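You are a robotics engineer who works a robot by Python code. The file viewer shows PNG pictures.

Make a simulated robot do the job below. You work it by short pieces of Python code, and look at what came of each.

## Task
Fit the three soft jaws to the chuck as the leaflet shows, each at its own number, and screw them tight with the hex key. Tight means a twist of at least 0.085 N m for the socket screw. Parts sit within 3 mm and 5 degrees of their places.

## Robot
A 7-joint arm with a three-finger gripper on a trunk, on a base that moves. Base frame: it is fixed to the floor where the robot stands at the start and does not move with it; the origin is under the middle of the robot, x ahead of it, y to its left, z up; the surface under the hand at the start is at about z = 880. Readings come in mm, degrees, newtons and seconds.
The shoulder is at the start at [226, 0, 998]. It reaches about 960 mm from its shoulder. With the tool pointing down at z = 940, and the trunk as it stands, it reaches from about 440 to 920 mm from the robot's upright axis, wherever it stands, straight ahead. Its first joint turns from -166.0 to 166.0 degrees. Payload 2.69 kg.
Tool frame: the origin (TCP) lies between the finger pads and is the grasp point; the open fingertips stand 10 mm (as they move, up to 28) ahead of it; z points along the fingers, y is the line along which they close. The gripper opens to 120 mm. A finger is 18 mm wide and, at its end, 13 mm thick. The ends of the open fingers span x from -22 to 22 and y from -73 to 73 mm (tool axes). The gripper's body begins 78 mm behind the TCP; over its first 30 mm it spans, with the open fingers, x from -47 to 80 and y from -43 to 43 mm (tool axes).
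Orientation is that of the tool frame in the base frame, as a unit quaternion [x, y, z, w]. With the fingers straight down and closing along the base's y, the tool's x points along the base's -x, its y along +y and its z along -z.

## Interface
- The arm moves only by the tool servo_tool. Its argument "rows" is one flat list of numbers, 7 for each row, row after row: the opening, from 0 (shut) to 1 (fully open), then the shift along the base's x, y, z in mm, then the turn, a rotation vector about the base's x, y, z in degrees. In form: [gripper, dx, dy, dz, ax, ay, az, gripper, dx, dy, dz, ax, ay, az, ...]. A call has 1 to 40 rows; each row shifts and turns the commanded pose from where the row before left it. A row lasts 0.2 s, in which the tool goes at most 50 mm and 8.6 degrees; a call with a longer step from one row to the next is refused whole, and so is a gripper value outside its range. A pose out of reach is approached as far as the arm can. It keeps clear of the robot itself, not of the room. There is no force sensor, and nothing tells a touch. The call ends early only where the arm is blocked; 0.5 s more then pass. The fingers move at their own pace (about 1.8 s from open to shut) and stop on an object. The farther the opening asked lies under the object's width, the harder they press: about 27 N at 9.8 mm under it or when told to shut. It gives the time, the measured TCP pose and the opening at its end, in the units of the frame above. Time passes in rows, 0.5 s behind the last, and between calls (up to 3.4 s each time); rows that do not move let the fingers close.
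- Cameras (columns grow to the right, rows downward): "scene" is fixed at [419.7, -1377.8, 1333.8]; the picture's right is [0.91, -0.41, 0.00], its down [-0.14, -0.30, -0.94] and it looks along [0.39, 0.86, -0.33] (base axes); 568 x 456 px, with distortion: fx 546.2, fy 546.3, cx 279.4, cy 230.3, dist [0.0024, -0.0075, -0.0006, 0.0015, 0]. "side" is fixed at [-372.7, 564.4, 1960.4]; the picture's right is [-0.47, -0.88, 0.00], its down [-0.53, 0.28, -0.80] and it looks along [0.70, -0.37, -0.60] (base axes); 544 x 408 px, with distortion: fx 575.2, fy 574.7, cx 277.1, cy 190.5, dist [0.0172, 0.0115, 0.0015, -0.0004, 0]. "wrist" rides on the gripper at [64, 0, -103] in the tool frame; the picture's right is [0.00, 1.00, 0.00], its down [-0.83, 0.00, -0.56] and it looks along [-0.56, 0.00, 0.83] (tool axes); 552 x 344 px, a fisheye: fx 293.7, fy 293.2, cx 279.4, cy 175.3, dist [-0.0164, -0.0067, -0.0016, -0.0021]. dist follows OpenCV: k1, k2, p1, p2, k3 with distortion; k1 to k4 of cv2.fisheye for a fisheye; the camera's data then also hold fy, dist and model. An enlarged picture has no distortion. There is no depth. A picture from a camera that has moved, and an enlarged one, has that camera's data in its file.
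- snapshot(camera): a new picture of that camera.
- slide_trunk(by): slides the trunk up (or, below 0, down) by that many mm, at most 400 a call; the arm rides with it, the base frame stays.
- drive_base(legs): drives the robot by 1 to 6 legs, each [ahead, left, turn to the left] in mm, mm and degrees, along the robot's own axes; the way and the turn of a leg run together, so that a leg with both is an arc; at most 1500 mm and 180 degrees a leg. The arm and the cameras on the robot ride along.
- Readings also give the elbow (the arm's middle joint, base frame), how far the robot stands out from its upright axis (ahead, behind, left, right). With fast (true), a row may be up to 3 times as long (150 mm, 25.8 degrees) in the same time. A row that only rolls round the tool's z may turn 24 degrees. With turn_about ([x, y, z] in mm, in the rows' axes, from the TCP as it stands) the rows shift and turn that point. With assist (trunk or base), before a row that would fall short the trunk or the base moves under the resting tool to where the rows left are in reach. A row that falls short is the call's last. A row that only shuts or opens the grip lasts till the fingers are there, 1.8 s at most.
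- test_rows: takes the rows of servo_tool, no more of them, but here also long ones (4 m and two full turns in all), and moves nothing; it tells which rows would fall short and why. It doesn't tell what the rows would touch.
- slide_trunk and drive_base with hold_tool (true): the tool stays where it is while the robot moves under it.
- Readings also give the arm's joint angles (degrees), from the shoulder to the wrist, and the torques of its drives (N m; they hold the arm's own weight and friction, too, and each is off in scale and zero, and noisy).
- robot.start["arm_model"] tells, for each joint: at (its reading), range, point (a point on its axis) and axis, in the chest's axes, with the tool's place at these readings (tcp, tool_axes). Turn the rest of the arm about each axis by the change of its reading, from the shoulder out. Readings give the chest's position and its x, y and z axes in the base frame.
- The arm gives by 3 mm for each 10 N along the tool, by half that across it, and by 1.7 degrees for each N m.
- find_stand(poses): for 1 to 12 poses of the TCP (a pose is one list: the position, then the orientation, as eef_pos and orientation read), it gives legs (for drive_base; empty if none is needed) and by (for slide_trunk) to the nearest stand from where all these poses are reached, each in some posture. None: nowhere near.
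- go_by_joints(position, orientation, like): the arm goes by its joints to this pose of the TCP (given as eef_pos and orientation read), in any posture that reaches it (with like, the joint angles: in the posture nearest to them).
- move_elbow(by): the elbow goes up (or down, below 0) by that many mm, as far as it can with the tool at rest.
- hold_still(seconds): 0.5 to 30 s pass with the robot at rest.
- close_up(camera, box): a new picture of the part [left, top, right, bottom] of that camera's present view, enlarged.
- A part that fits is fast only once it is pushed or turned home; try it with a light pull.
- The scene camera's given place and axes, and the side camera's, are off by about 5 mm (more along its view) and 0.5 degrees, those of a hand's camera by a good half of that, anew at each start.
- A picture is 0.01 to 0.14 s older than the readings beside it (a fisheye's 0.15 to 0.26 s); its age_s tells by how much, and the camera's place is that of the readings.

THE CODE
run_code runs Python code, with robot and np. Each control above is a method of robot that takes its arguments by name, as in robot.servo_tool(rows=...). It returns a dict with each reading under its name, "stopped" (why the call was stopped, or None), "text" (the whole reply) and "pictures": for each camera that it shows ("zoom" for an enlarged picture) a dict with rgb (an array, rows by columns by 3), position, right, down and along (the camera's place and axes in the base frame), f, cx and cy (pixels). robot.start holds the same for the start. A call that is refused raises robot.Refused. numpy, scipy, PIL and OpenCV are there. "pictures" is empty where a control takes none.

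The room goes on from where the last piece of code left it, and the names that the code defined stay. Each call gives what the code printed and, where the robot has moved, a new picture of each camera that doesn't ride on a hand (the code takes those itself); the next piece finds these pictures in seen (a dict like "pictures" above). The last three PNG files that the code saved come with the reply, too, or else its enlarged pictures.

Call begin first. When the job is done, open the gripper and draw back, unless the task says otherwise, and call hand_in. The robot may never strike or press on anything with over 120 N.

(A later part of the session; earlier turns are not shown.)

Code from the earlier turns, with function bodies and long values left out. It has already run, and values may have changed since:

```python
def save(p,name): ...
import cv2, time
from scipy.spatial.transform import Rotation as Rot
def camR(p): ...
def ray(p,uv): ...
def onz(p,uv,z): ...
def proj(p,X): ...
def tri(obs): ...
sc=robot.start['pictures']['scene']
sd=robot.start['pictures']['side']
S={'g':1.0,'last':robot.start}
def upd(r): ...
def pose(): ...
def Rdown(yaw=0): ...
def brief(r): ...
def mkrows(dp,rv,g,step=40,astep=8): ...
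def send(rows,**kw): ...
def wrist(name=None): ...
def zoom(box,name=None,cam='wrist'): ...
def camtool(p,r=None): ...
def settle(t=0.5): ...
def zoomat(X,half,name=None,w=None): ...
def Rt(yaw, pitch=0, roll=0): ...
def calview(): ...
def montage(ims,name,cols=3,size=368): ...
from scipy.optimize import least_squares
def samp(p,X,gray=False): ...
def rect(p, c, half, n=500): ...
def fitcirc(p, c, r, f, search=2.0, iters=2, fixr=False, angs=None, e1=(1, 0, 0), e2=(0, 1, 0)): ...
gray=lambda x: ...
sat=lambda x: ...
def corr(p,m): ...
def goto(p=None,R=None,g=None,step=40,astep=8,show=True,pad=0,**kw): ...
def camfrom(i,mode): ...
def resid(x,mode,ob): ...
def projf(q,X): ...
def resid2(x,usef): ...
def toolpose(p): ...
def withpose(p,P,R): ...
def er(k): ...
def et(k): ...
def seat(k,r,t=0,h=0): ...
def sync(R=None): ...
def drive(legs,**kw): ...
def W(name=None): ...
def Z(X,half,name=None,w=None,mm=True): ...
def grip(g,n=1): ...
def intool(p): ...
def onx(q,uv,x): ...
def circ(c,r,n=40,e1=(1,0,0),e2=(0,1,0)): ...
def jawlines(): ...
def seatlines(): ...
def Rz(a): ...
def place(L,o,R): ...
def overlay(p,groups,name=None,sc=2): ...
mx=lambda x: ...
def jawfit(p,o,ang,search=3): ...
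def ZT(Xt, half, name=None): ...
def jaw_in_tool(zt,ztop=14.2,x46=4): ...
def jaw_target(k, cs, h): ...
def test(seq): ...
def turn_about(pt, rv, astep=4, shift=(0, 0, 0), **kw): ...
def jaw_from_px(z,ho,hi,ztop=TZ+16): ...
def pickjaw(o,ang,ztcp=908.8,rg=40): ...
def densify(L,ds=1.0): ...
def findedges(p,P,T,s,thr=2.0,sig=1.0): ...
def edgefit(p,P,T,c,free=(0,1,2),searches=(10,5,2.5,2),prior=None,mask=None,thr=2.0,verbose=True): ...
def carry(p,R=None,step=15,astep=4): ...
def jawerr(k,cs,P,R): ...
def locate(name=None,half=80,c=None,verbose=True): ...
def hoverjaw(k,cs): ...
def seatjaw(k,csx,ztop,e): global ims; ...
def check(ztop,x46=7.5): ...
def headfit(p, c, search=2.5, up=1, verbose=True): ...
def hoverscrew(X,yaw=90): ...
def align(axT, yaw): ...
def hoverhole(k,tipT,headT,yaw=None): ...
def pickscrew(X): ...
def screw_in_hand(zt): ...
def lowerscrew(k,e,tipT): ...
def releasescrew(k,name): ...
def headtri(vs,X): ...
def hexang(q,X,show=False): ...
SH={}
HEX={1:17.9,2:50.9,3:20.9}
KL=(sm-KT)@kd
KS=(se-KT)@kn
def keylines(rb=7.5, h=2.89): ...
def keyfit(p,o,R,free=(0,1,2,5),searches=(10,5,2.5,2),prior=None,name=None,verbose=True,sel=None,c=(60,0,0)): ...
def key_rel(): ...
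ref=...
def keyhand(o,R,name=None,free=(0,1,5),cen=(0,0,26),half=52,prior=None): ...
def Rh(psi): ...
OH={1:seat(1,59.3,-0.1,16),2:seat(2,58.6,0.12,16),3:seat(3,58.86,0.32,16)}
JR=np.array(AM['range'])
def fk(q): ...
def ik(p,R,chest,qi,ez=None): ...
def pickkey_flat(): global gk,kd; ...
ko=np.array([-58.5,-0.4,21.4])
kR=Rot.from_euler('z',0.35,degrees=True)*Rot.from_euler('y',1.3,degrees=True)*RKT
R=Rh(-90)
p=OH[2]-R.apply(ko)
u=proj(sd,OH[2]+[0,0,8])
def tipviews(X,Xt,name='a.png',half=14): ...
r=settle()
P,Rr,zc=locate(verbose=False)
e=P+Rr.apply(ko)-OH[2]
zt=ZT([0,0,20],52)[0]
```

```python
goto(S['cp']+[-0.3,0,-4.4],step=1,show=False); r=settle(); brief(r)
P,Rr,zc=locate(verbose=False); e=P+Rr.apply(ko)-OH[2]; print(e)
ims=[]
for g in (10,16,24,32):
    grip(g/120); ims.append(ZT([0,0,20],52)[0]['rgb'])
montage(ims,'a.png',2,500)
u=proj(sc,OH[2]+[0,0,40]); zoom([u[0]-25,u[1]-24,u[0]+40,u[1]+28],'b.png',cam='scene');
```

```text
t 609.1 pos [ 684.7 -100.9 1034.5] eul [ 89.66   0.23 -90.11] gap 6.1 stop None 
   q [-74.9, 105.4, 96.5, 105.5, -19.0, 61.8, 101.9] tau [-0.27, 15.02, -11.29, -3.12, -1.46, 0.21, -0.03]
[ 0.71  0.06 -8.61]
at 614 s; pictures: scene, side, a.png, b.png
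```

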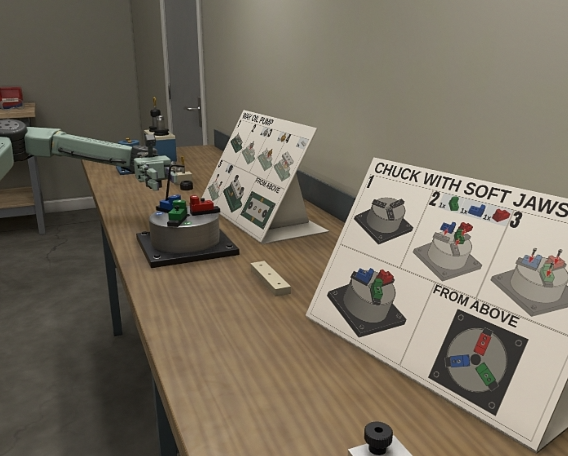

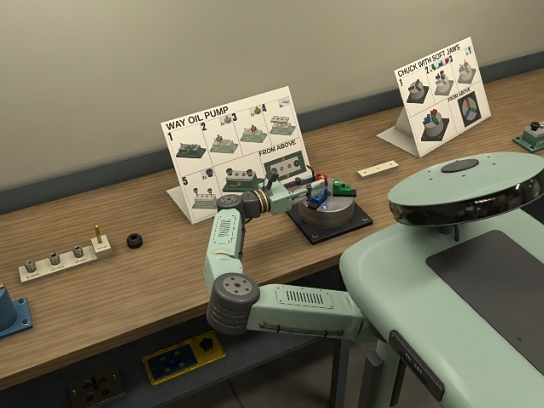

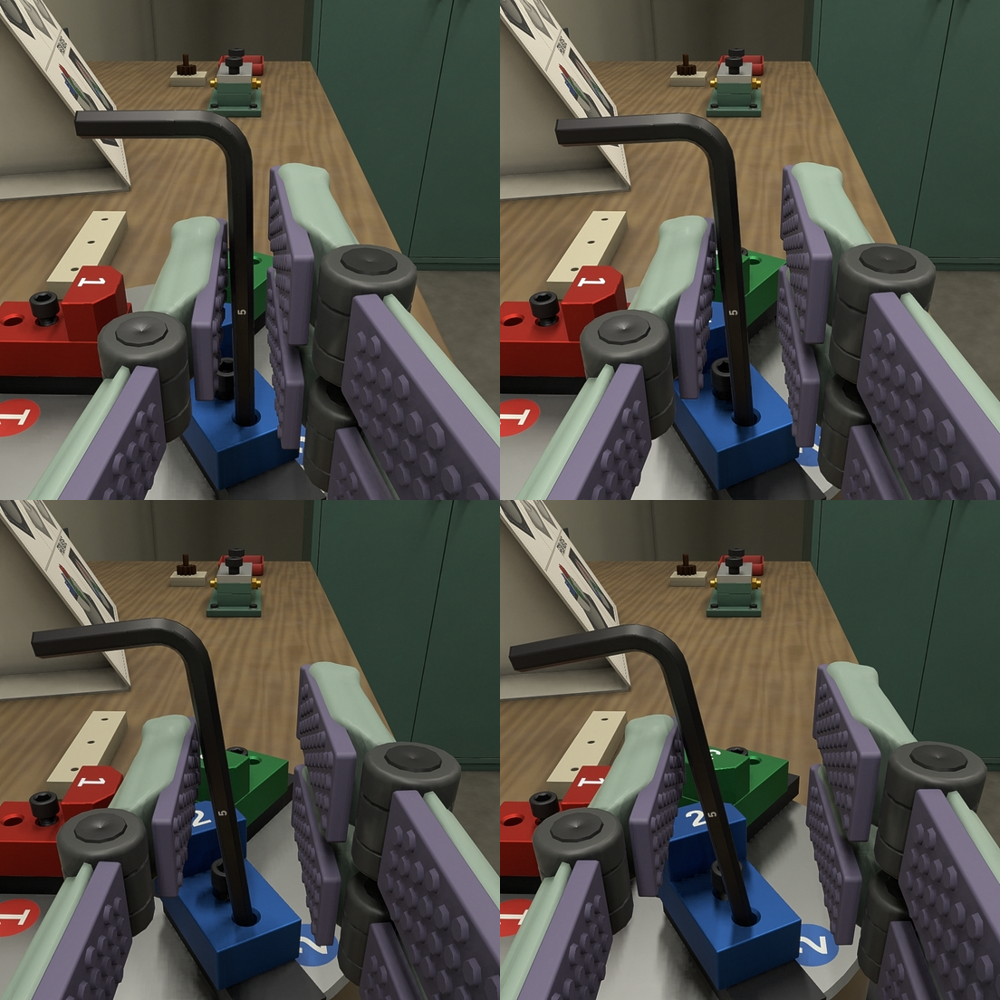

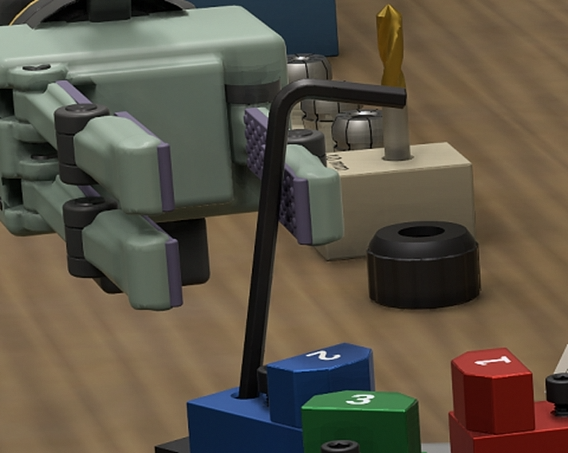

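```python
ims=[]
for g in (37,42):
    grip(g/120); settle(1); ims.append(ZT([0,0,20],58)[0]['rgb'])
montage(ims,'a.png',2,552)
```

```text
at 618 s; pictures: scene, side, a.png
```

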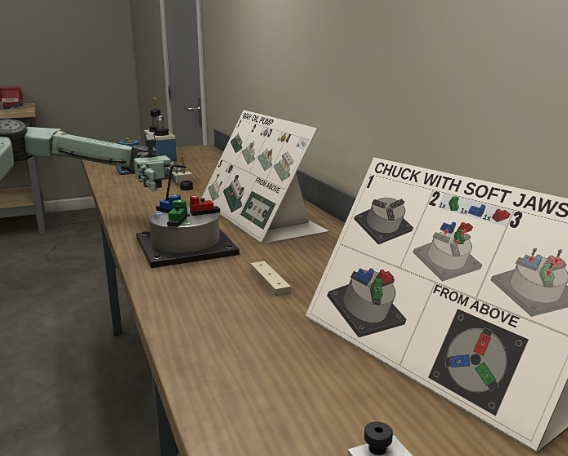

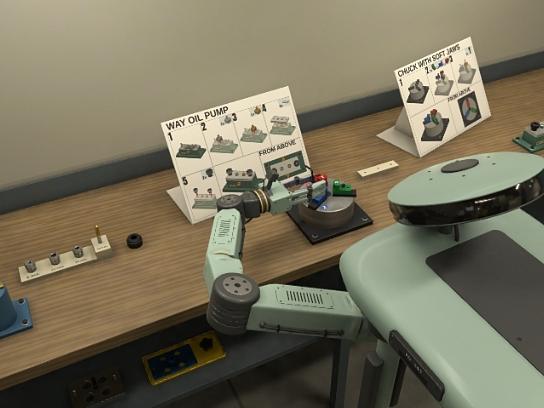

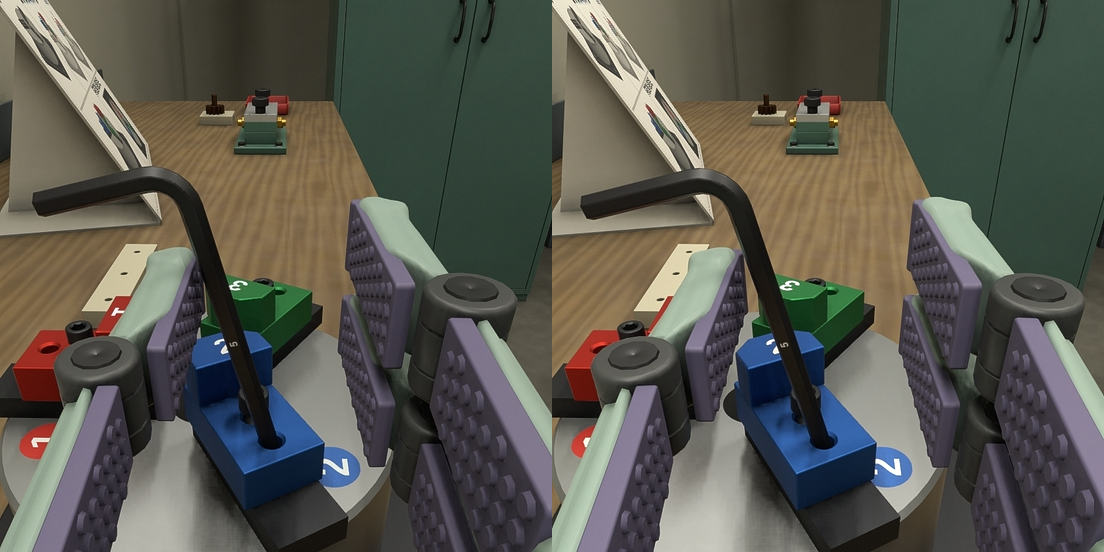

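```python
ims=[]
for t in (0.5,10,15):
    settle(t); zt=ZT([30,-35,20],25)[0]; ims.append(zt['rgb'])
    g_=cv2.cvtColor(zt['rgb'],cv2.COLOR_RGB2GRAY)
    if t==0.5: ref=g_[200:360,60:400].copy()
    mt=cv2.matchTemplate(g_,ref,cv2.TM_CCOEFF_NORMED); yy,xx=np.unravel_index(mt.argmax(),mt.shape); print(xx-60,yy-200)
montage(ims,'a.png',3,400)
```

```text
0 0
0 0
0 0
at 643 s; pictures: scene, side, a.png
```

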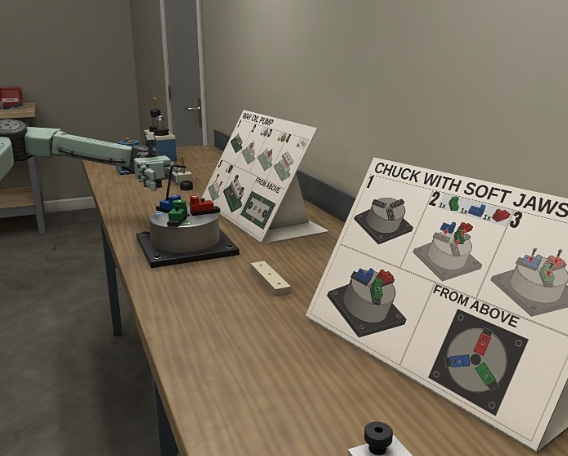

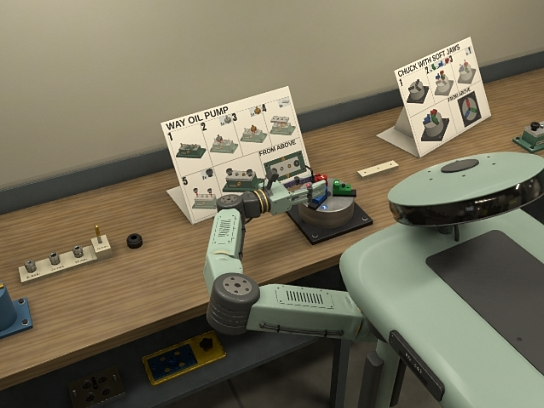

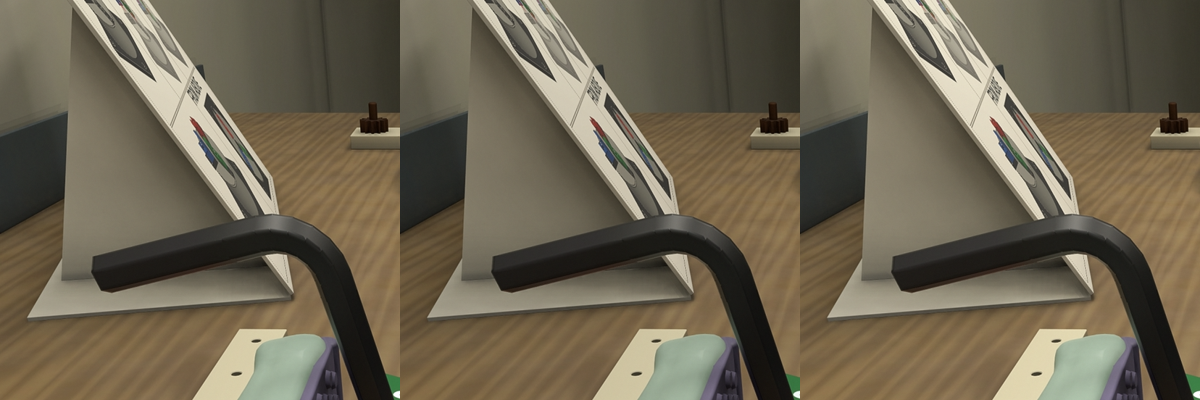

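```python
grip(56/120); goto(S['cp']+[0,25,0],step=5,show=False); grip(100/120); goto(S['cp']+[8,15,15],step=5,show=False); settle()
P,Rr,zc=locate(); zt,zw,zr=ZT(Rr.inv().apply(OH[2]+[18,0,42]-P),60); KV=[withpose(zr,P,Rr)]; save(KV[0],'a.png')
for bx,by,cz in ((3,-50,997),(3,-50,1033),(60,-50,1033),(100,-100,1033),(50,50,1033),(100,-300,1033),(0,-300,1033)):
    out=[]
    for R,p in ((Rt(0,14.5),OH[2]+[12,0,60]),(Rt(0,14.5),OH[2]+[25,0,115]),(Rdown(0),SH[1]+[0,0,80])):
        best=None
        for ez in (1120,1160,1200,1240):
            q,e,pts=ik(p,R,np.array([bx+126,by,cz]),np.array([-40,110,70,85,65,105,130.]),ez)
            mg=np.minimum(q-JR[:,0],JR[:,1]-q).min()
            if e<0.2 and (best is None or mg>best[0]): best=(round(mg),np.round(q).astype(int).tolist())
        out.append(best)
    print((bx,by,cz),out)
```

```text
edgefit [ 0.88 -0.99  0.78  0.1  -0.07 -0.  ] inliers 490 of 552 rms 0.2
(3, -50, 997) [(0, [-37, 116, 78, 80, 54, 115, 127]), (-3, [-33, 124, 83, 68, 49, 118, 134]), (3, [-27, 115, 74, 71, 70, 112, 128])]
(3, -50, 1033) [(7, [-39, 117, 83, 84, 52, 108, 129]), (-1, [-35, 125, 88, 74, 46, 111, 135]), (7, [-30, 117, 80, 76, 66, 105, 128])]
(60, -50, 1033) [(8, [-46, 116, 77, 97, 49, 107, 121]), (0, [-44, 124, 79, 87, 44, 110, 127]), (8, [-36, 116, 74, 89, 63, 105, 119])]
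(100, -100, 1033) [(8, [-57, 116, 72, 105, 48, 107, 122]), (1, [-56, 123, 73, 97, 43, 110, 128]), (8, [-47, 116, 69, 100, 60, 105, 119])]
(50, 50, 1033) [(7, [-30, 117, 81, 89, 50, 105, 114]), (0, [-26, 116, 75, 79, 52, 115, 114]), (7, [-20, 117, 78, 79, 65, 105, 114])]
(100, -300, 1033) [(3, [-78, 116, 76, 99, 55, 112, 152]), (0, [-76, 124, 77, 90, 50, 114, 157]), (8, [-72, 116, 70, 97, 61, 105, 146])]
(0, -300, 1033) [(2, [-61, 117, 87, 77, 59, 113, 160]), (-2, [-56, 126, 94, 66, 52, 115, 167]), (7, [-56, 117, 80, 75, 66, 105, 155])]
at 650 s; pictures: scene, side, a.png
```

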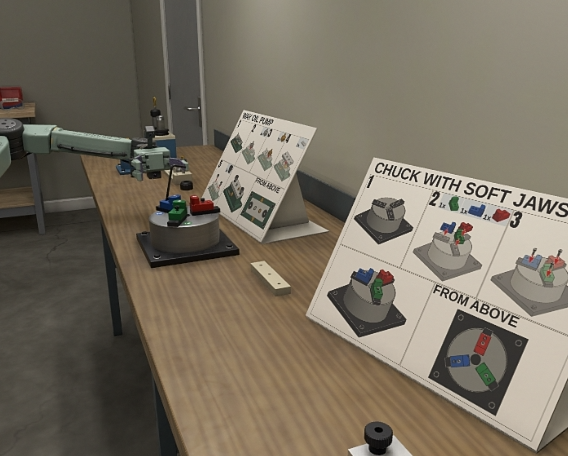

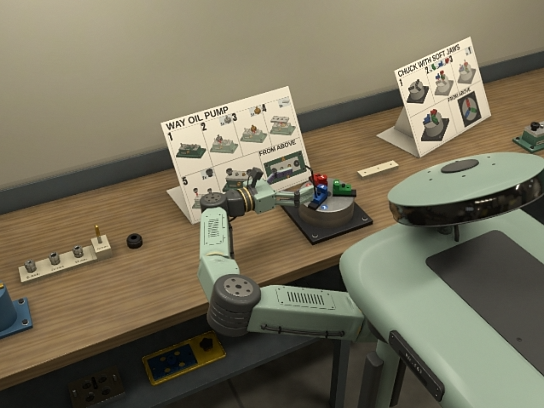

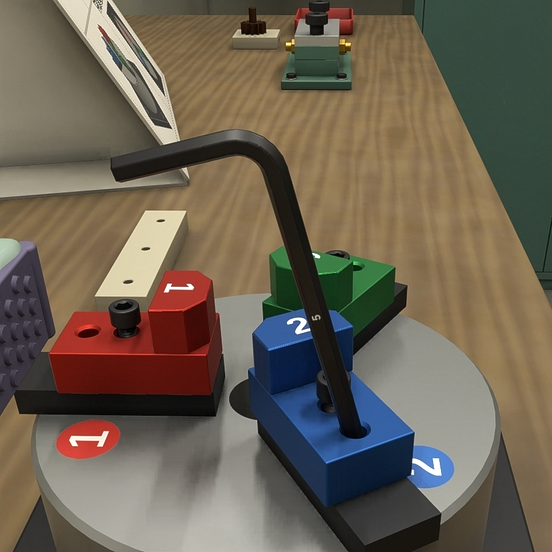

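```python
goto([690,20,1050],step=20,show=False)
r=upd(robot.slide_trunk(by=36)); sync(); print(r['trunk travel left (down, up)'],S['cp'])
for pit in (60,30,0):
    goto([680,30,1060],Rt(90,pit),g=60/120,astep=6,show=False); print(S['last']['elbow'],S['last']['joint angles'])
goto([570,20,1060],Rdown(0),show=False)
drive([[57,0,0]])
goto([635,-122,1055],Rdown(0),step=20,show=False); r=settle(); brief(r)
P,Rr,zc=locate(); zt,zw,zr=ZT(Rr.inv().apply(OH[2]+[18,0,42]-P),60); KV.append(withpose(zr,P,Rr)); save(KV[1],'a.png')
```

```text
[-609.0, 4.0] [ 688.34   20.29 1085.16]
[320.0, 274.6, 1157.1] [-80.7, 110.6, 88.2, 91.9, 10.1, 80.4, 83.0]
[349.5, 265.0, 1171.0] [-75.2, 110.8, 74.2, 94.2, 40.6, 89.7, 62.1]
[392.3, 224.2, 1203.7] [-66.4, 116.8, 72.5, 97.8, 60.3, 101.8, 50.9]
base [66.4, -51.7, -0.2] tcp [ 627.53   20.18 1060.85] chest [188.7, -51.8, 1032.5]
t 664.4 pos [ 635.  -123.  1055.2] eul [-0.23 -0.34  0.11] gap 59.4 stop None 
   q [-56.8, 115.4, 61.7, 117.1, 54.2, 100.6, 109.7] tau [-0.36, 11.07, -8.18, -5.84, 0.04, -0.05, 0.0]
  edgefit [-1.02  0.2   1.38  0.02 -0.22  0.06] inliers 530 of 592 rms 0.21
at 664 s; pictures: scene, side, a.png
```

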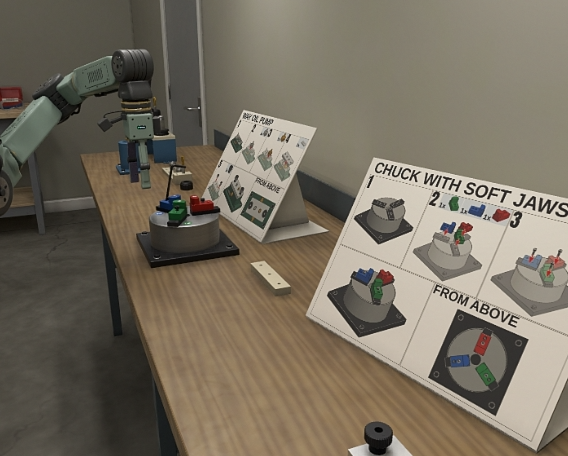

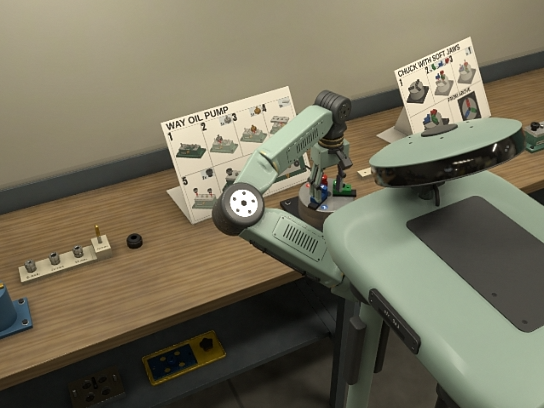

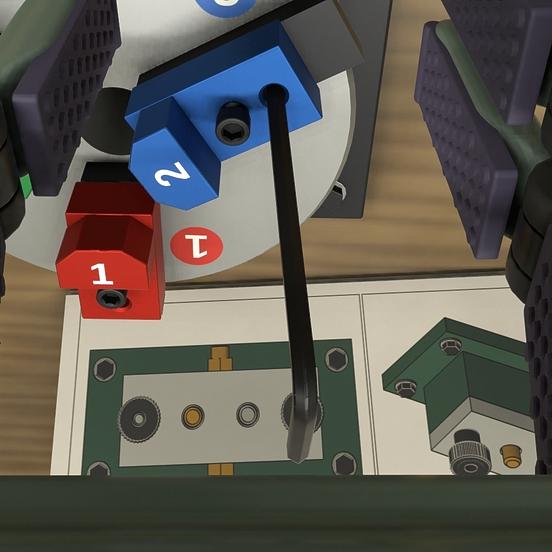

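```python
RB=7.5; HC=2.8
def keycl(ds=1.0):
    a=np.radians(np.arange(0,91,10)); arc=np.c_[KL-RB+RB*np.sin(a),RB-RB*np.cos(a),0*a]
    return densify([np.vstack([[0.5,0,0],arc,[KL,KS-0.5,0]])],ds)
CLP,CLT=keycl()
def hexpts(c,T):
    n=np.cross([0,0,1],T); a=np.radians(np.arange(0,360,60))
    return c+HC*(np.cos(a)[:,None]*n+np.sin(a)[:,None]*np.array([0,0,1.]))
CLH=np.array([hexpts(c,t) for c,t in zip(CLP,CLT)])
ENDS=[hexpts(np.zeros(3),np.array([1.,0,0])),hexpts(np.array([KL,KS,0]),np.array([0,1.,0]))]
def keysil(p,o,R,xmin=0):
    cam=R.inv().apply(p['position']-o); P=[];T=[]
    for c,t,h in zip(CLP,CLT,CLH):
        if c[0]<xmin: continue
        n=np.cross(t,c-cam); s=(h-c)@n
        if np.linalg.norm(n)<0.15*np.linalg.norm(c-cam): continue
        P+=[h[s.argmax()],h[s.argmin()]]; T+=[t,t]
    for h,out in zip(ENDS,([-1,0,0],[0,1,0])):
        if h[:,0].mean()<xmin: continue
        c=h.mean(0); v=(c-cam)/np.linalg.norm(c-cam); d=np.array(out)-v*(v@out)
        for i in range(6):
            a_,b_=h[i],h[(i+1)%6]; m=(a_+b_)/2-c
            vis_side=(m@v)<0; vis_end=(np.array(out)@v)<0
            if vis_side!=vis_end:
                for f in (0.2,0.4,0.6,0.8): P.append(a_+(b_-a_)*f); T.append((b_-a_)/np.linalg.norm(b_-a_))
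    return np.array(P),np.array(T)
def keyfit2(ps,o,R,searches=(14,7,3,2),prior=(0.05,)*6,xmin=0,name=None,c=(55,0,0),verbose=True):
    o0,R0=o.copy(),R; c=np.array(c,float); x=np.zeros(6)
    def tf(x):
        R2=Rot.from_rotvec(x[3:],degrees=True)*R0; return o0+R0.apply(c)+x[:3]-R2.apply(c),R2
    for s in searches:
        o,R=tf(x); D=[]
        for p in ps:
            P,T=keysil(p,o,R,xmin); e,n,ok=findedges(p,R.apply(P)+o,R.apply(T),s,1.5); D.append((p,P[ok],e[ok],n[ok]))
        def f(x):
            o,R=tf(x); return np.r_[np.concatenate([((proj(p,R.apply(P)+o).reshape(-1,2)-e)*n).sum(1) for p,P,e,n in D]),x*np.array(prior)]
        r_=least_squares(f,x,loss='cauchy',f_scale=max(0.4,s/4)); x=r_.x
    o,R=tf(x); res=r_.fun[:-6]
    if verbose: print('  keyfit',x,(abs(res)<0.8).sum(),'of',len(res))
    if name: montage([overlay(p,[([a[None] for a in R.apply(keysil(p,o,R,xmin)[0])+o],'yellow')]) for p in ps],name,len(ps),1104 if len(ps)==1 else 760)
    return o,R
B,e1=tri([(KV[0],(264,136)),(KV[1],(306,403))]); E,e2=tri([(KV[0],(113,169)),(KV[1],(297,458))]); Hh,e3=tri([(KV[0],(352,430)),(KV[1],(275,94))]); print(B,E,Hh,e1,e2,e3)
ax_=(B-Hh)/np.linalg.norm(B-Hh); ay_=(E-B)-ax_*((E-B)@ax_); ay_/=np.linalg.norm(ay_)
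Rk=Rot.from_matrix(np.c_[ax_,ay_,np.cross(ax_,ay_)]); ok_=E-Rk.apply([KL,KS,0])
ok_,Rk=keyfit2(KV,ok_,Rk,xmin=14,name='a.png'); print(ok_-OH[2],Rk.as_matrix(),np.degrees(np.arccos(Rk.as_matrix()[2,0])))
```

```text
[ 706.64 -115.75 1065.05] [ 739.1  -116.63 1057.93] [ 686.15 -121.56  982.55] [0.68, 0.68] [0.63, 0.63] [0.37, 0.37]
  keyfit [-0.4  -0.03 -1.13  0.04 -0.53 -0.06] 411 of 434
[-0.38  0.35 -7.42] [[ 0.23  0.97  0.01]
 [ 0.07 -0.03  1.  ]
 [ 0.97 -0.23 -0.07]] 13.952663859337768
at 664 s; pictures: a.png
```

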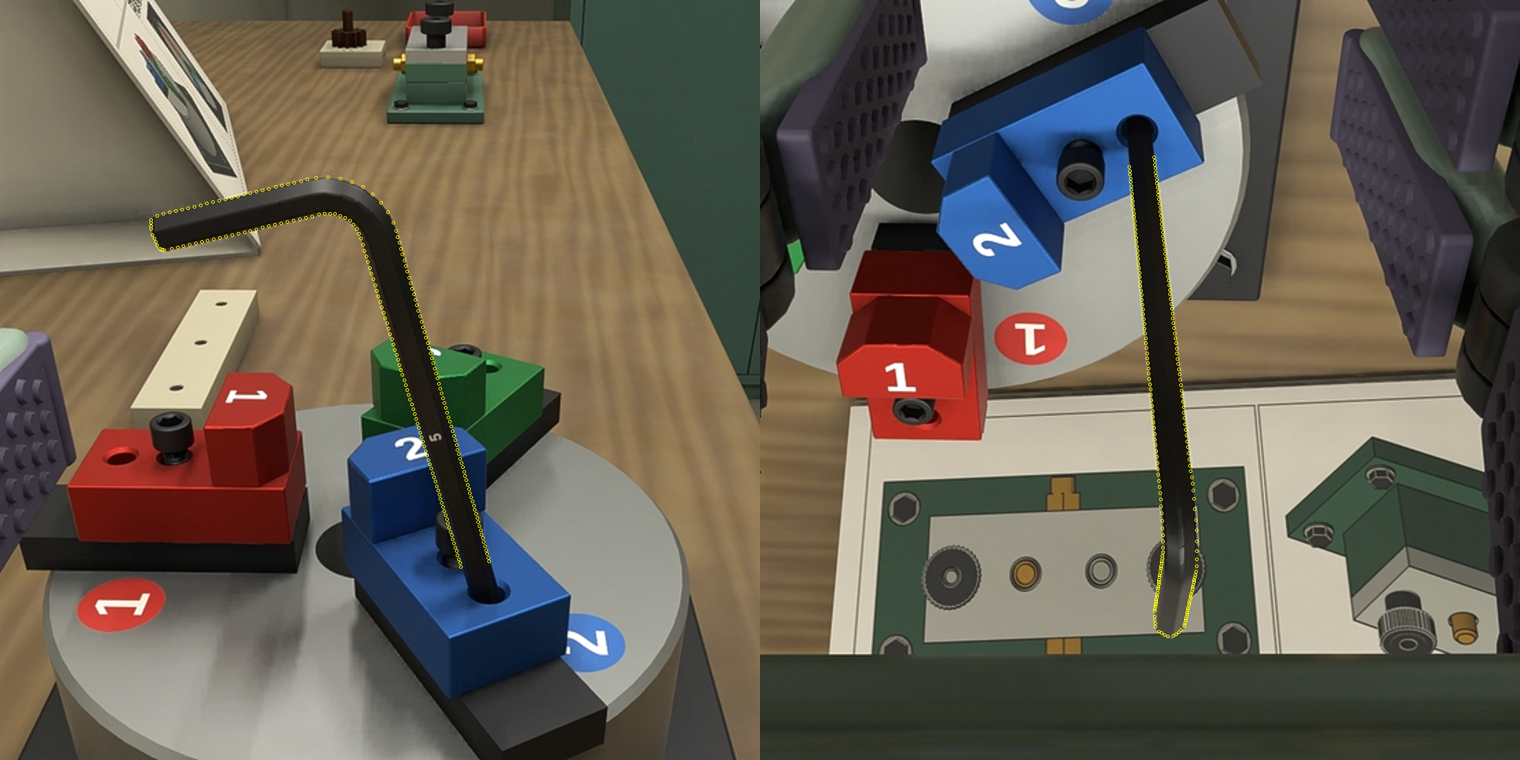

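```python
RKT2=Rot.from_matrix(np.c_[[0,0,-1],[-1,0,0],[0,1,0]]); KO2=np.array([6.2,0,KL-8])
Rg=Rk*RKT2.inv(); pg=ok_-Rg.apply(KO2); print(pg,(Rg*Rdown(0).inv()).as_rotvec(degrees=True))
test([(pg+Rg.apply([50,0,0]),Rg),(pg,Rg),(pg+Rg.apply([0,0,-15]),Rg)])
goto(pg+Rg.apply([52,0,0]),Rg,g=36/120,step=10,astep=3,show=False); settle()
P,Rr,zc=locate(); e=P-S['cp']; print(e)
goto(pg-e,step=6,show=False); r=settle(); brief(r)
P,Rr,zc=locate(); print('key in tool',Rr.inv().apply(ok_-P),(Rr*Rg.inv()).as_rotvec(degrees=True))
zt=ZT([0,0,25],48)[0]
o_t,R_t=Rr.inv().apply(ok_-P),Rr.inv()*Rk
overlay(zt,[([a[None] for a in R_t.apply(keysil(zt,o_t,R_t,8)[0])+o_t],'yellow')],'a.png');
```

```text
[ 710.42 -116.48 1055.6 ] [-4.03 13.36 -1.21]
every row is in reach
  edgefit [-0.76 -0.4   1.36  0.04 -0.03  0.08] inliers 577 of 640 rms 0.2
[ 1.02 -0.6  -0.89]
t 669.1 pos [ 709.5 -117.  1056.4] eul [-0.91 13.36 -4.05] gap 35.7 stop None 
   q [-46.1, 110.9, 70.8, 94.8, 52.5, 109.7, 121.3] tau [-0.34, 15.63, -9.55, -4.06, -0.34, 0.0, -0.09]
  edgefit [ 0.51 -0.16  1.17  0.01 -0.15  0.01] inliers 606 of 662 rms 0.2
key in tool [ 5.94  0.43 84.43] [-0.15  0.01  0.11]
at 669 s; pictures: scene, side, a.png
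```

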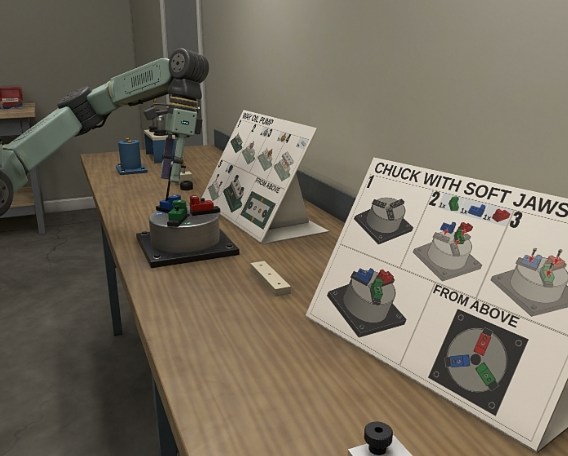

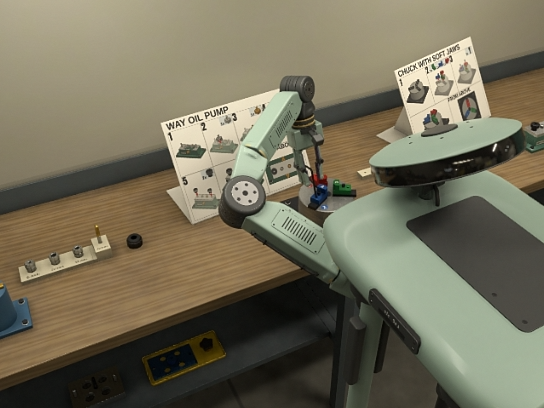

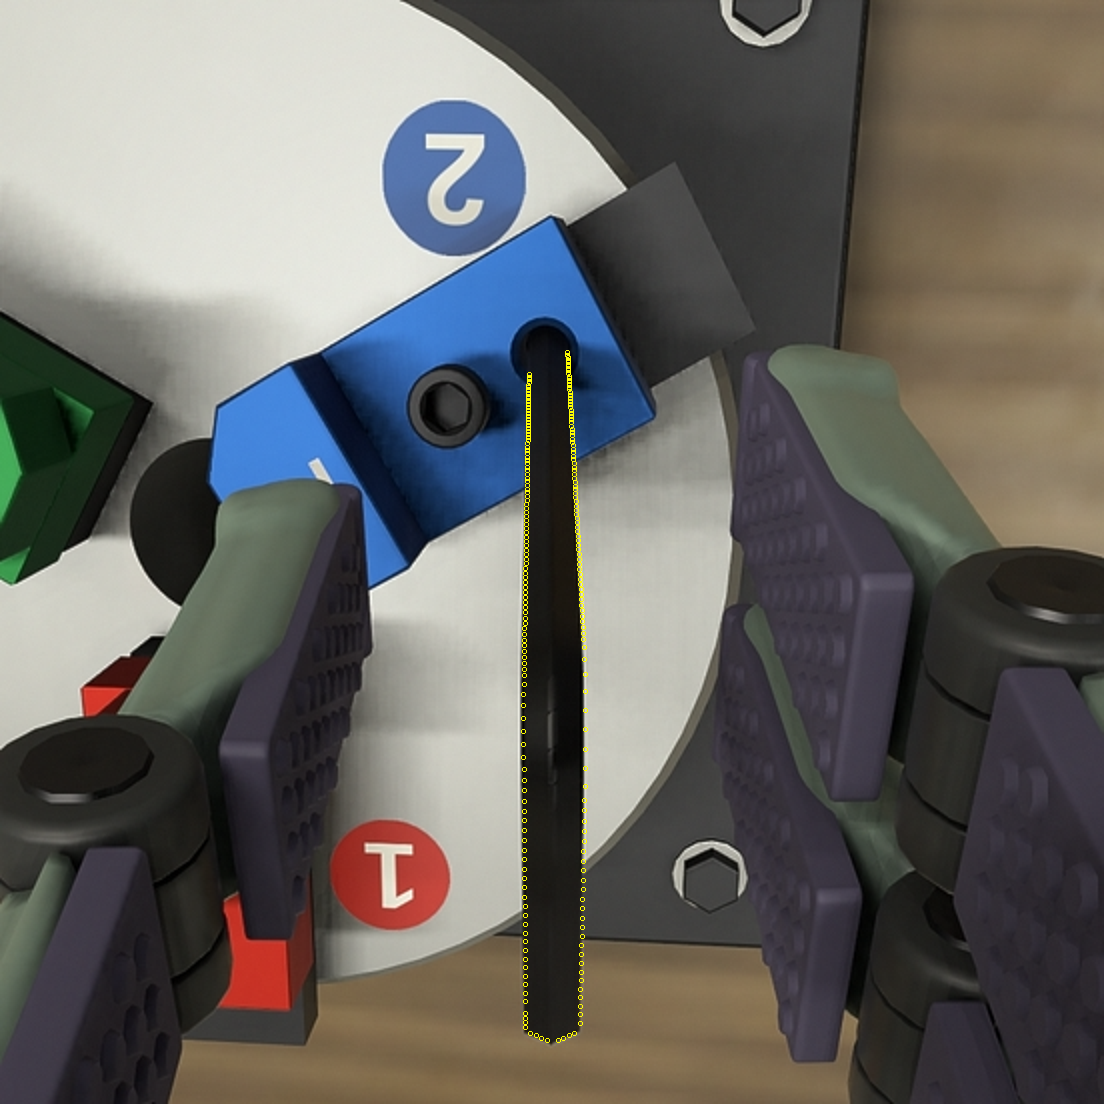

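```python
grip(10/120); r=grip(0); brief(r); ims=[ZT([0,0,25],48)[0]['rgb']]
rv=(Rdown(0)*S['cR'].inv()).as_rotvec(degrees=True)
turn_about(OH[2]+[0,0,-4],rv*0.5,astep=1.5,shift=(0,0,2)); settle(); ims.append(ZT([0,0,25],48)[0]['rgb'])
goto(S['cp']+S['cR'].apply([0,0,-12]),step=1.5,show=False); r=settle(); brief(r); ims.append(ZT([0,0,25],48)[0]['rgb'])
montage(ims,'a.png',3,500)
u=proj(sc,OH[2]+[0,0,40]); zoom([u[0]-25,u[1]-24,u[0]+40,u[1]+28],'b.png',cam='scene');
```

```text
t 671.6 pos [ 709.5 -116.9 1056.3] eul [-0.91 13.36 -4.05] gap 5.2 stop None 
   q [-46.1, 110.9, 70.8, 94.8, 52.5, 109.7, 121.3] tau [-0.18, 15.9, -9.54, -4.52, -0.33, -0.03, 0.0]
t 676.4 pos [ 701.  -117.6 1073.7] eul [-0.91  6.78 -2.01] gap 5.2 stop None 
   q [-48.5, 113.9, 68.1, 99.1, 54.6, 107.4, 119.5] tau [-0.4, 14.35, -9.12, -4.59, -0.16, -0.03, -0.1]
at 676 s; pictures: scene, side, a.png, b.png
```

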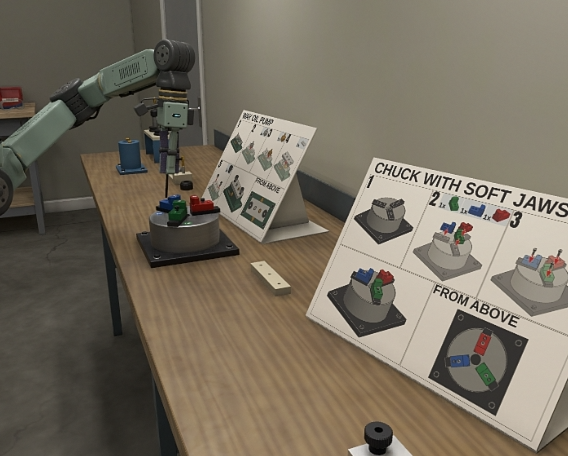

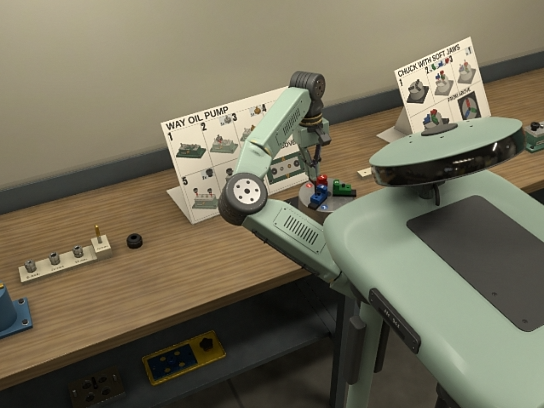

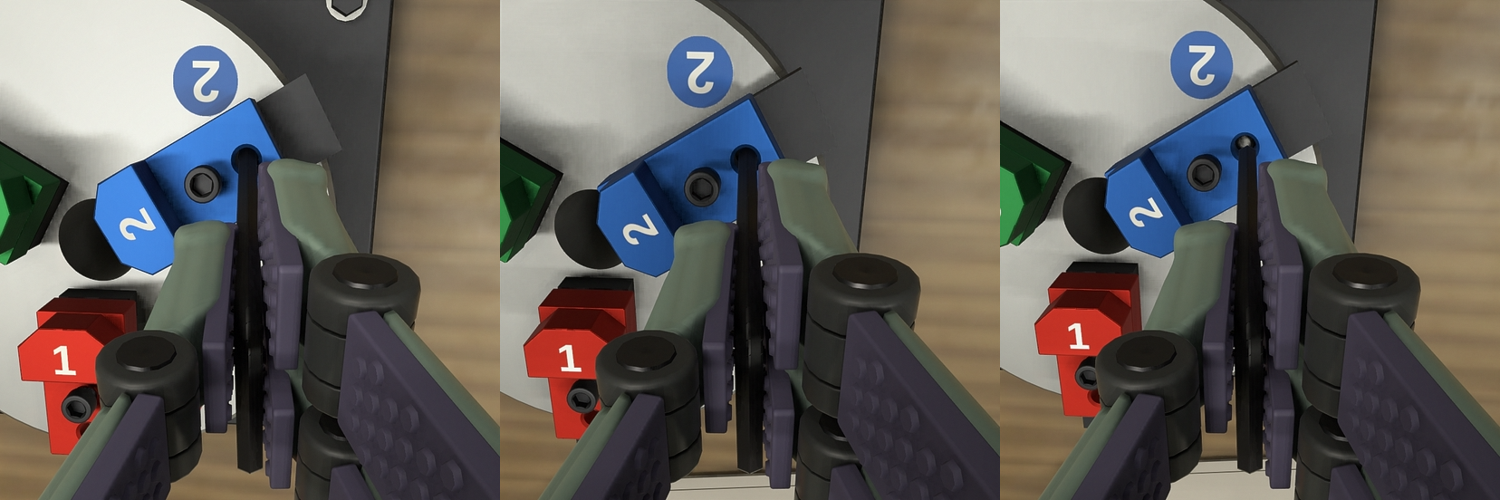

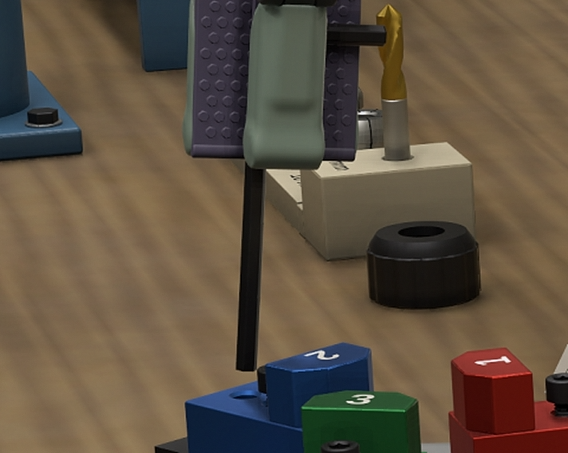

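```python
carry([680,-130,1092],Rdown(0),step=6); carry([660,-172,1092],step=8); settle()
zt=ZT([0,0,25],48)[0]; zt2=ZT([6,0,80],12)[0]
ko,kR=keyfit2([zt,zt2],o_t,R_t,searches=(8,4,2.5,2),prior=(1,0.2,2,0.5,1,0.5),name='a.png',c=(80,0,0)); print(ko,kR.as_matrix(),ko+kR.apply([KL,0,0]))
scv=[]
for yaw in (-10,80,170,260):
    carry(None,Rdown(yaw),astep=8); settle(); P,Rr,zc=locate(verbose=False)
    z_=zoom([140,165,190,215],cam='scene'); scv.append((z_,P,Rr)); print(yaw,P,proj(z_,[P+Rr.apply(ko),P+Rr.apply(ko+kR.apply([50,0,0]))]).ravel())
montage([v[0]['rgb'] for v in scv],'b.png',2,568)
```

```text
keyfit [ 0.82 -0.54 -1.06 -0.21 -0.36 -0.86] 264 of 356
[ 6.26  0.19 83.37] [[ 0.01 -1.    0.01]
 [-0.01  0.01  1.  ]
 [-1.   -0.01 -0.01]] [ 6.83 -0.43 -8.35]
-10 [ 662.01 -172.08 1092.21] [194.64 241.45 179.48  45.31]
80 [ 660.65 -172.04 1091.3 ] [218.55 250.34 204.39  53.67]
170 [ 661.02 -173.41 1091.4 ] [245.32 242.65 232.1   46.65]
260 [ 661.02 -172.43 1091.62] [219.93 236.13 202.98  40.85]
at 692 s; pictures: scene, side, a.png, b.png
```

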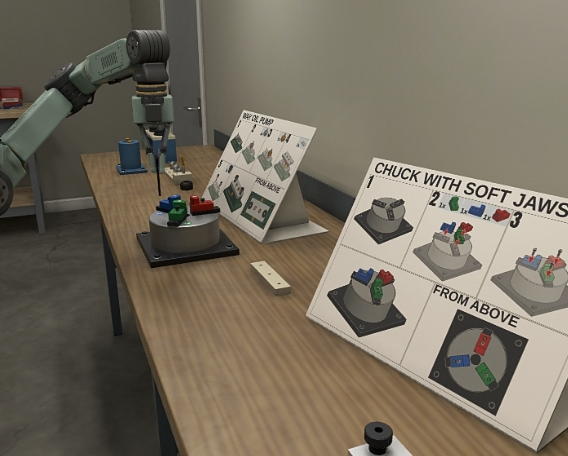

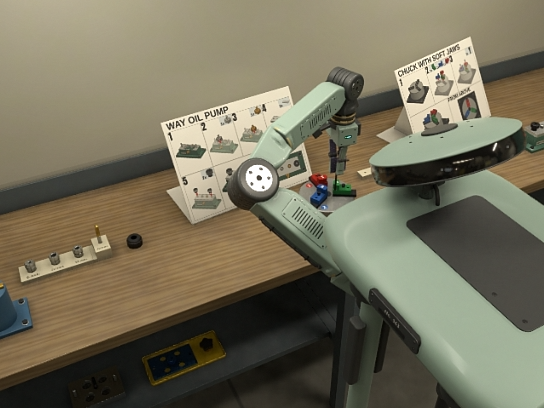

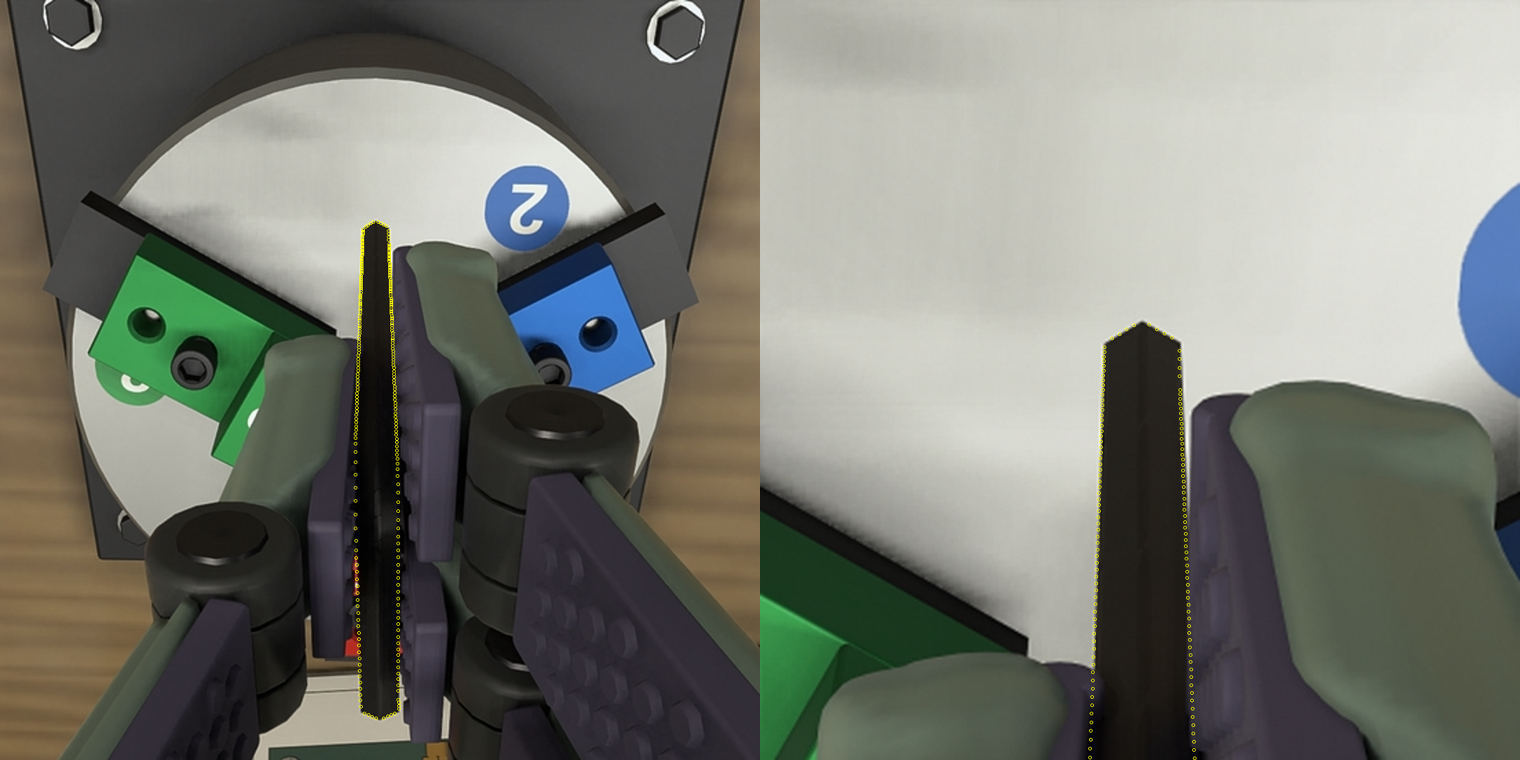

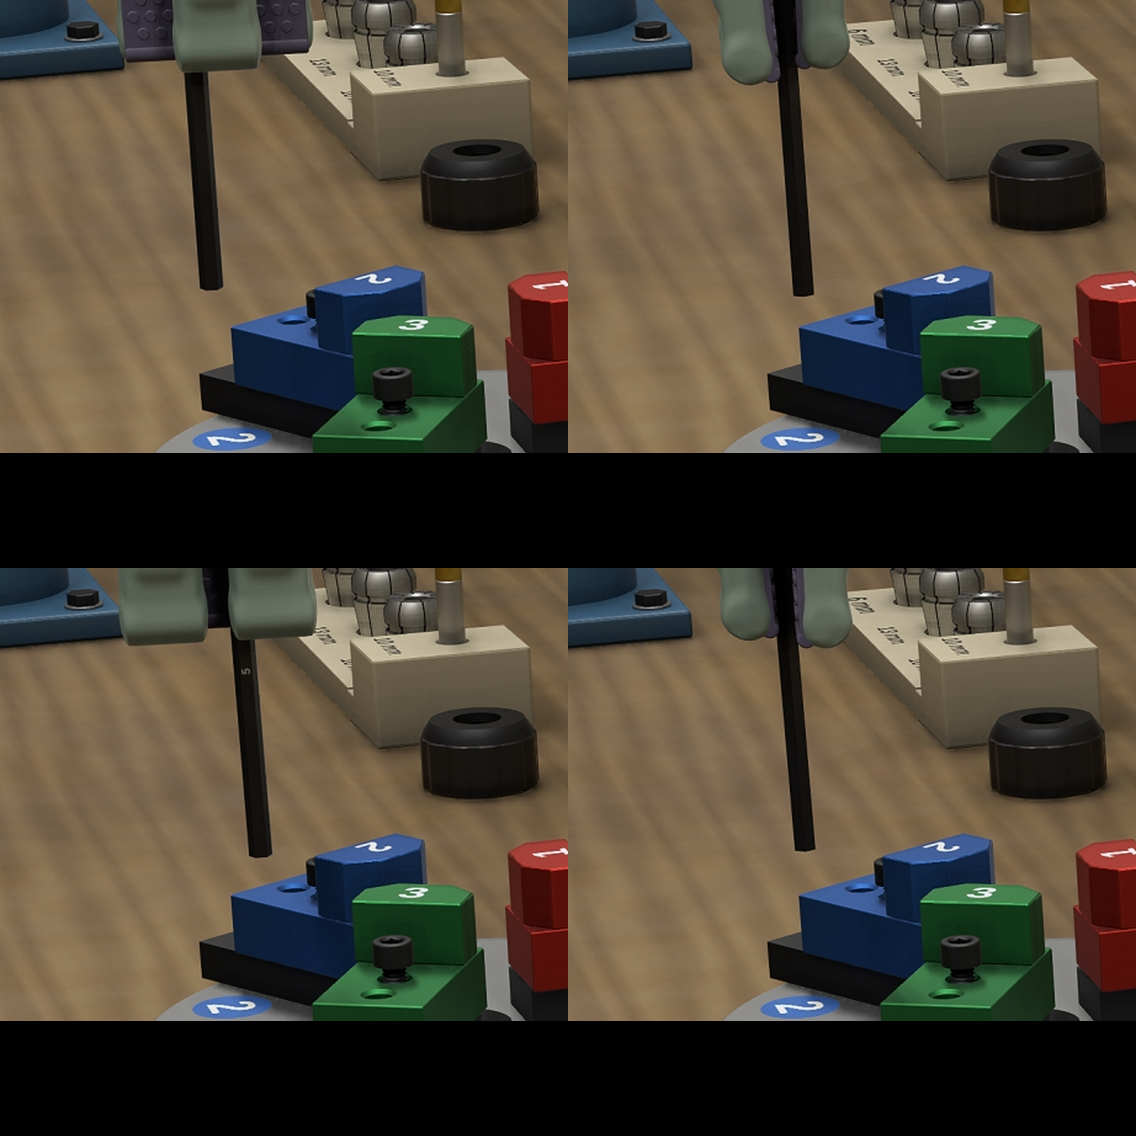

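```python
print(proj(scv[0][0],SH[3]),proj(scv[0][0],OH[2]),proj(scv[0][0],OH[3]))
AXT=-kR.apply([1,0,0]); print(AXT)
def Rkey(yaw): return align(AXT,yaw)
KD=0.0
def tipnow(k):
    P,Rr,zc=locate(verbose=False); S['loc']=(P,Rr); e=P+Rr.apply(ko)-SH[k]; return e
def fine(k,h,tol=0.25,n=4):
    for i in range(n):
        settle(); e=tipnow(k); d=np.array([0,0,h])-e
        print('  tip',e)
        if np.linalg.norm(d[:2])<tol and abs(d[2])<0.6: break
        goto(S['cp']+d*[0.85,0.85,0.9],step=1.5,show=False)
    return e
def over(k,yaw,h=12):
    R=Rkey(yaw); p=SH[k]+[0,0,h]-R.apply(ko); goto(p,R,step=10,astep=8,show=False); S['yaw']=yaw
over(3,HEX[3]+240,14); over(3,HEX[3]+240,4); e=fine(3,1.5); brief(S['last'])
def keyviews(k,name='a.png'):
    X=SH[k]; u=proj(sc,X); a=zoom([u[0]-8,u[1]-5,u[0]+12,u[1]+13],cam='scene')['rgb']
    a=a[113:340,142:426]; a=cv2.resize(a,None,fx=2,fy=2,interpolation=cv2.INTER_CUBIC)
    zt,zw,zr=ZT(ko,10); montage([a,zt['rgb']],name,2,568); return withpose(zr,*S['loc'])
keyviews(3);
```

```text
[373.99 329.47] [276.63 279.38] [361.38 383.05]
[-0.01  0.01  1.  ]
  tip [ 1.29 -0.49  3.73]
  tip [ 0.18 -0.12  1.47]
t 695.7 pos [ 688.3 -218.2 1078. ] eul [-99.25   0.14   0.34] gap 5.2 stop None 
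   q [-35.7, 118.3, 69.3, 100.0, 57.6, 103.3, -154.0] tau [-0.12, 14.06, -9.19, -5.65, 0.08, -0.14, -0.07]
at 696 s; pictures: scene, side, a.png
```

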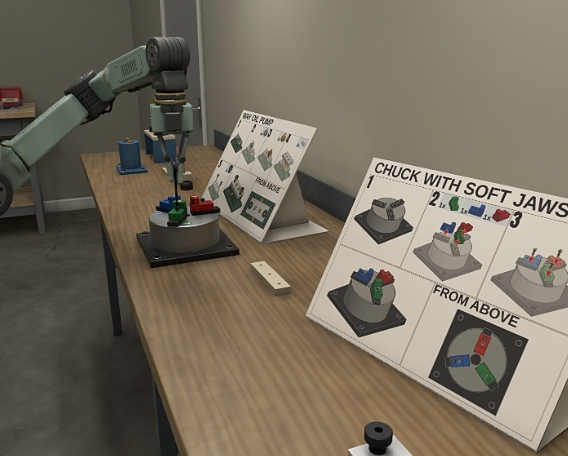

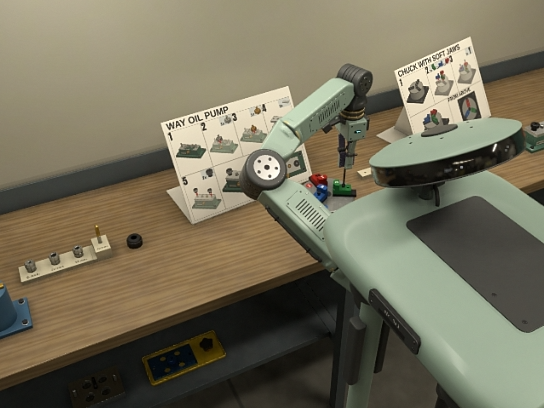

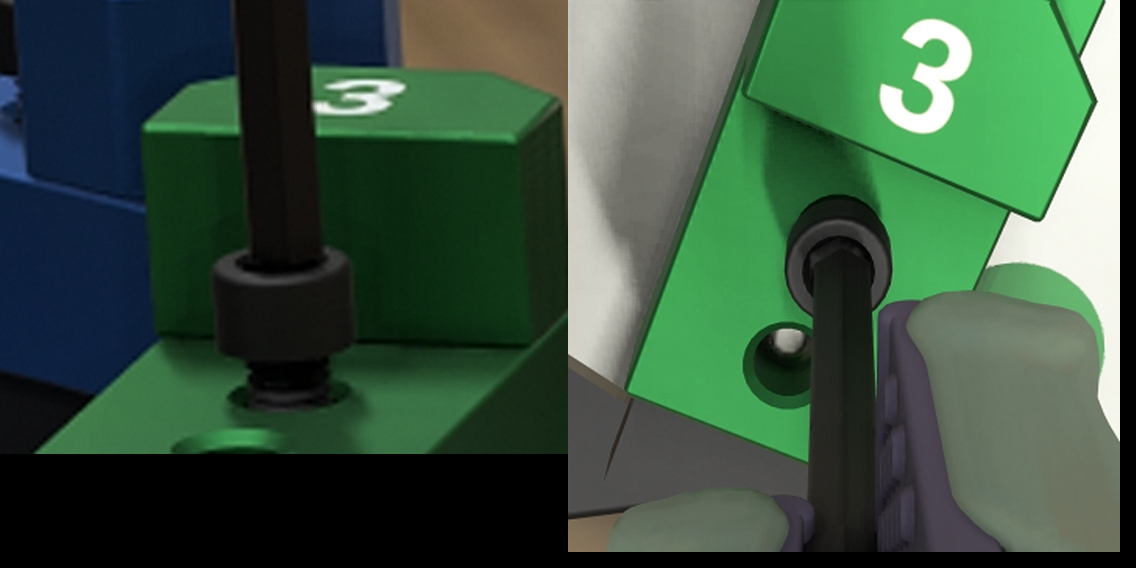

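```python
for dz in (-3,-1.5,-1.5):
    goto(S['cp']+[0,0,dz],step=1,show=False); r=settle(); e=tipnow(3); print(round(S['cp'][2],1),e,r['joint torques'])
keyviews(3);
```

```text
1075.4 [-0.    0.17 -1.65] [-0.28, 13.95, -9.18, -5.37, 0.04, -0.19, -0.05]
1073.9 [-0.    0.18 -2.76] [0.13, 13.61, -9.14, -5.54, 0.08, -0.12, -0.04]
1072.4 [ 0.02  0.15 -2.83] [-0.44, 12.64, -7.54, -4.34, -0.08, -0.14, -0.05]
at 699 s; pictures: scene, side, a.png
```

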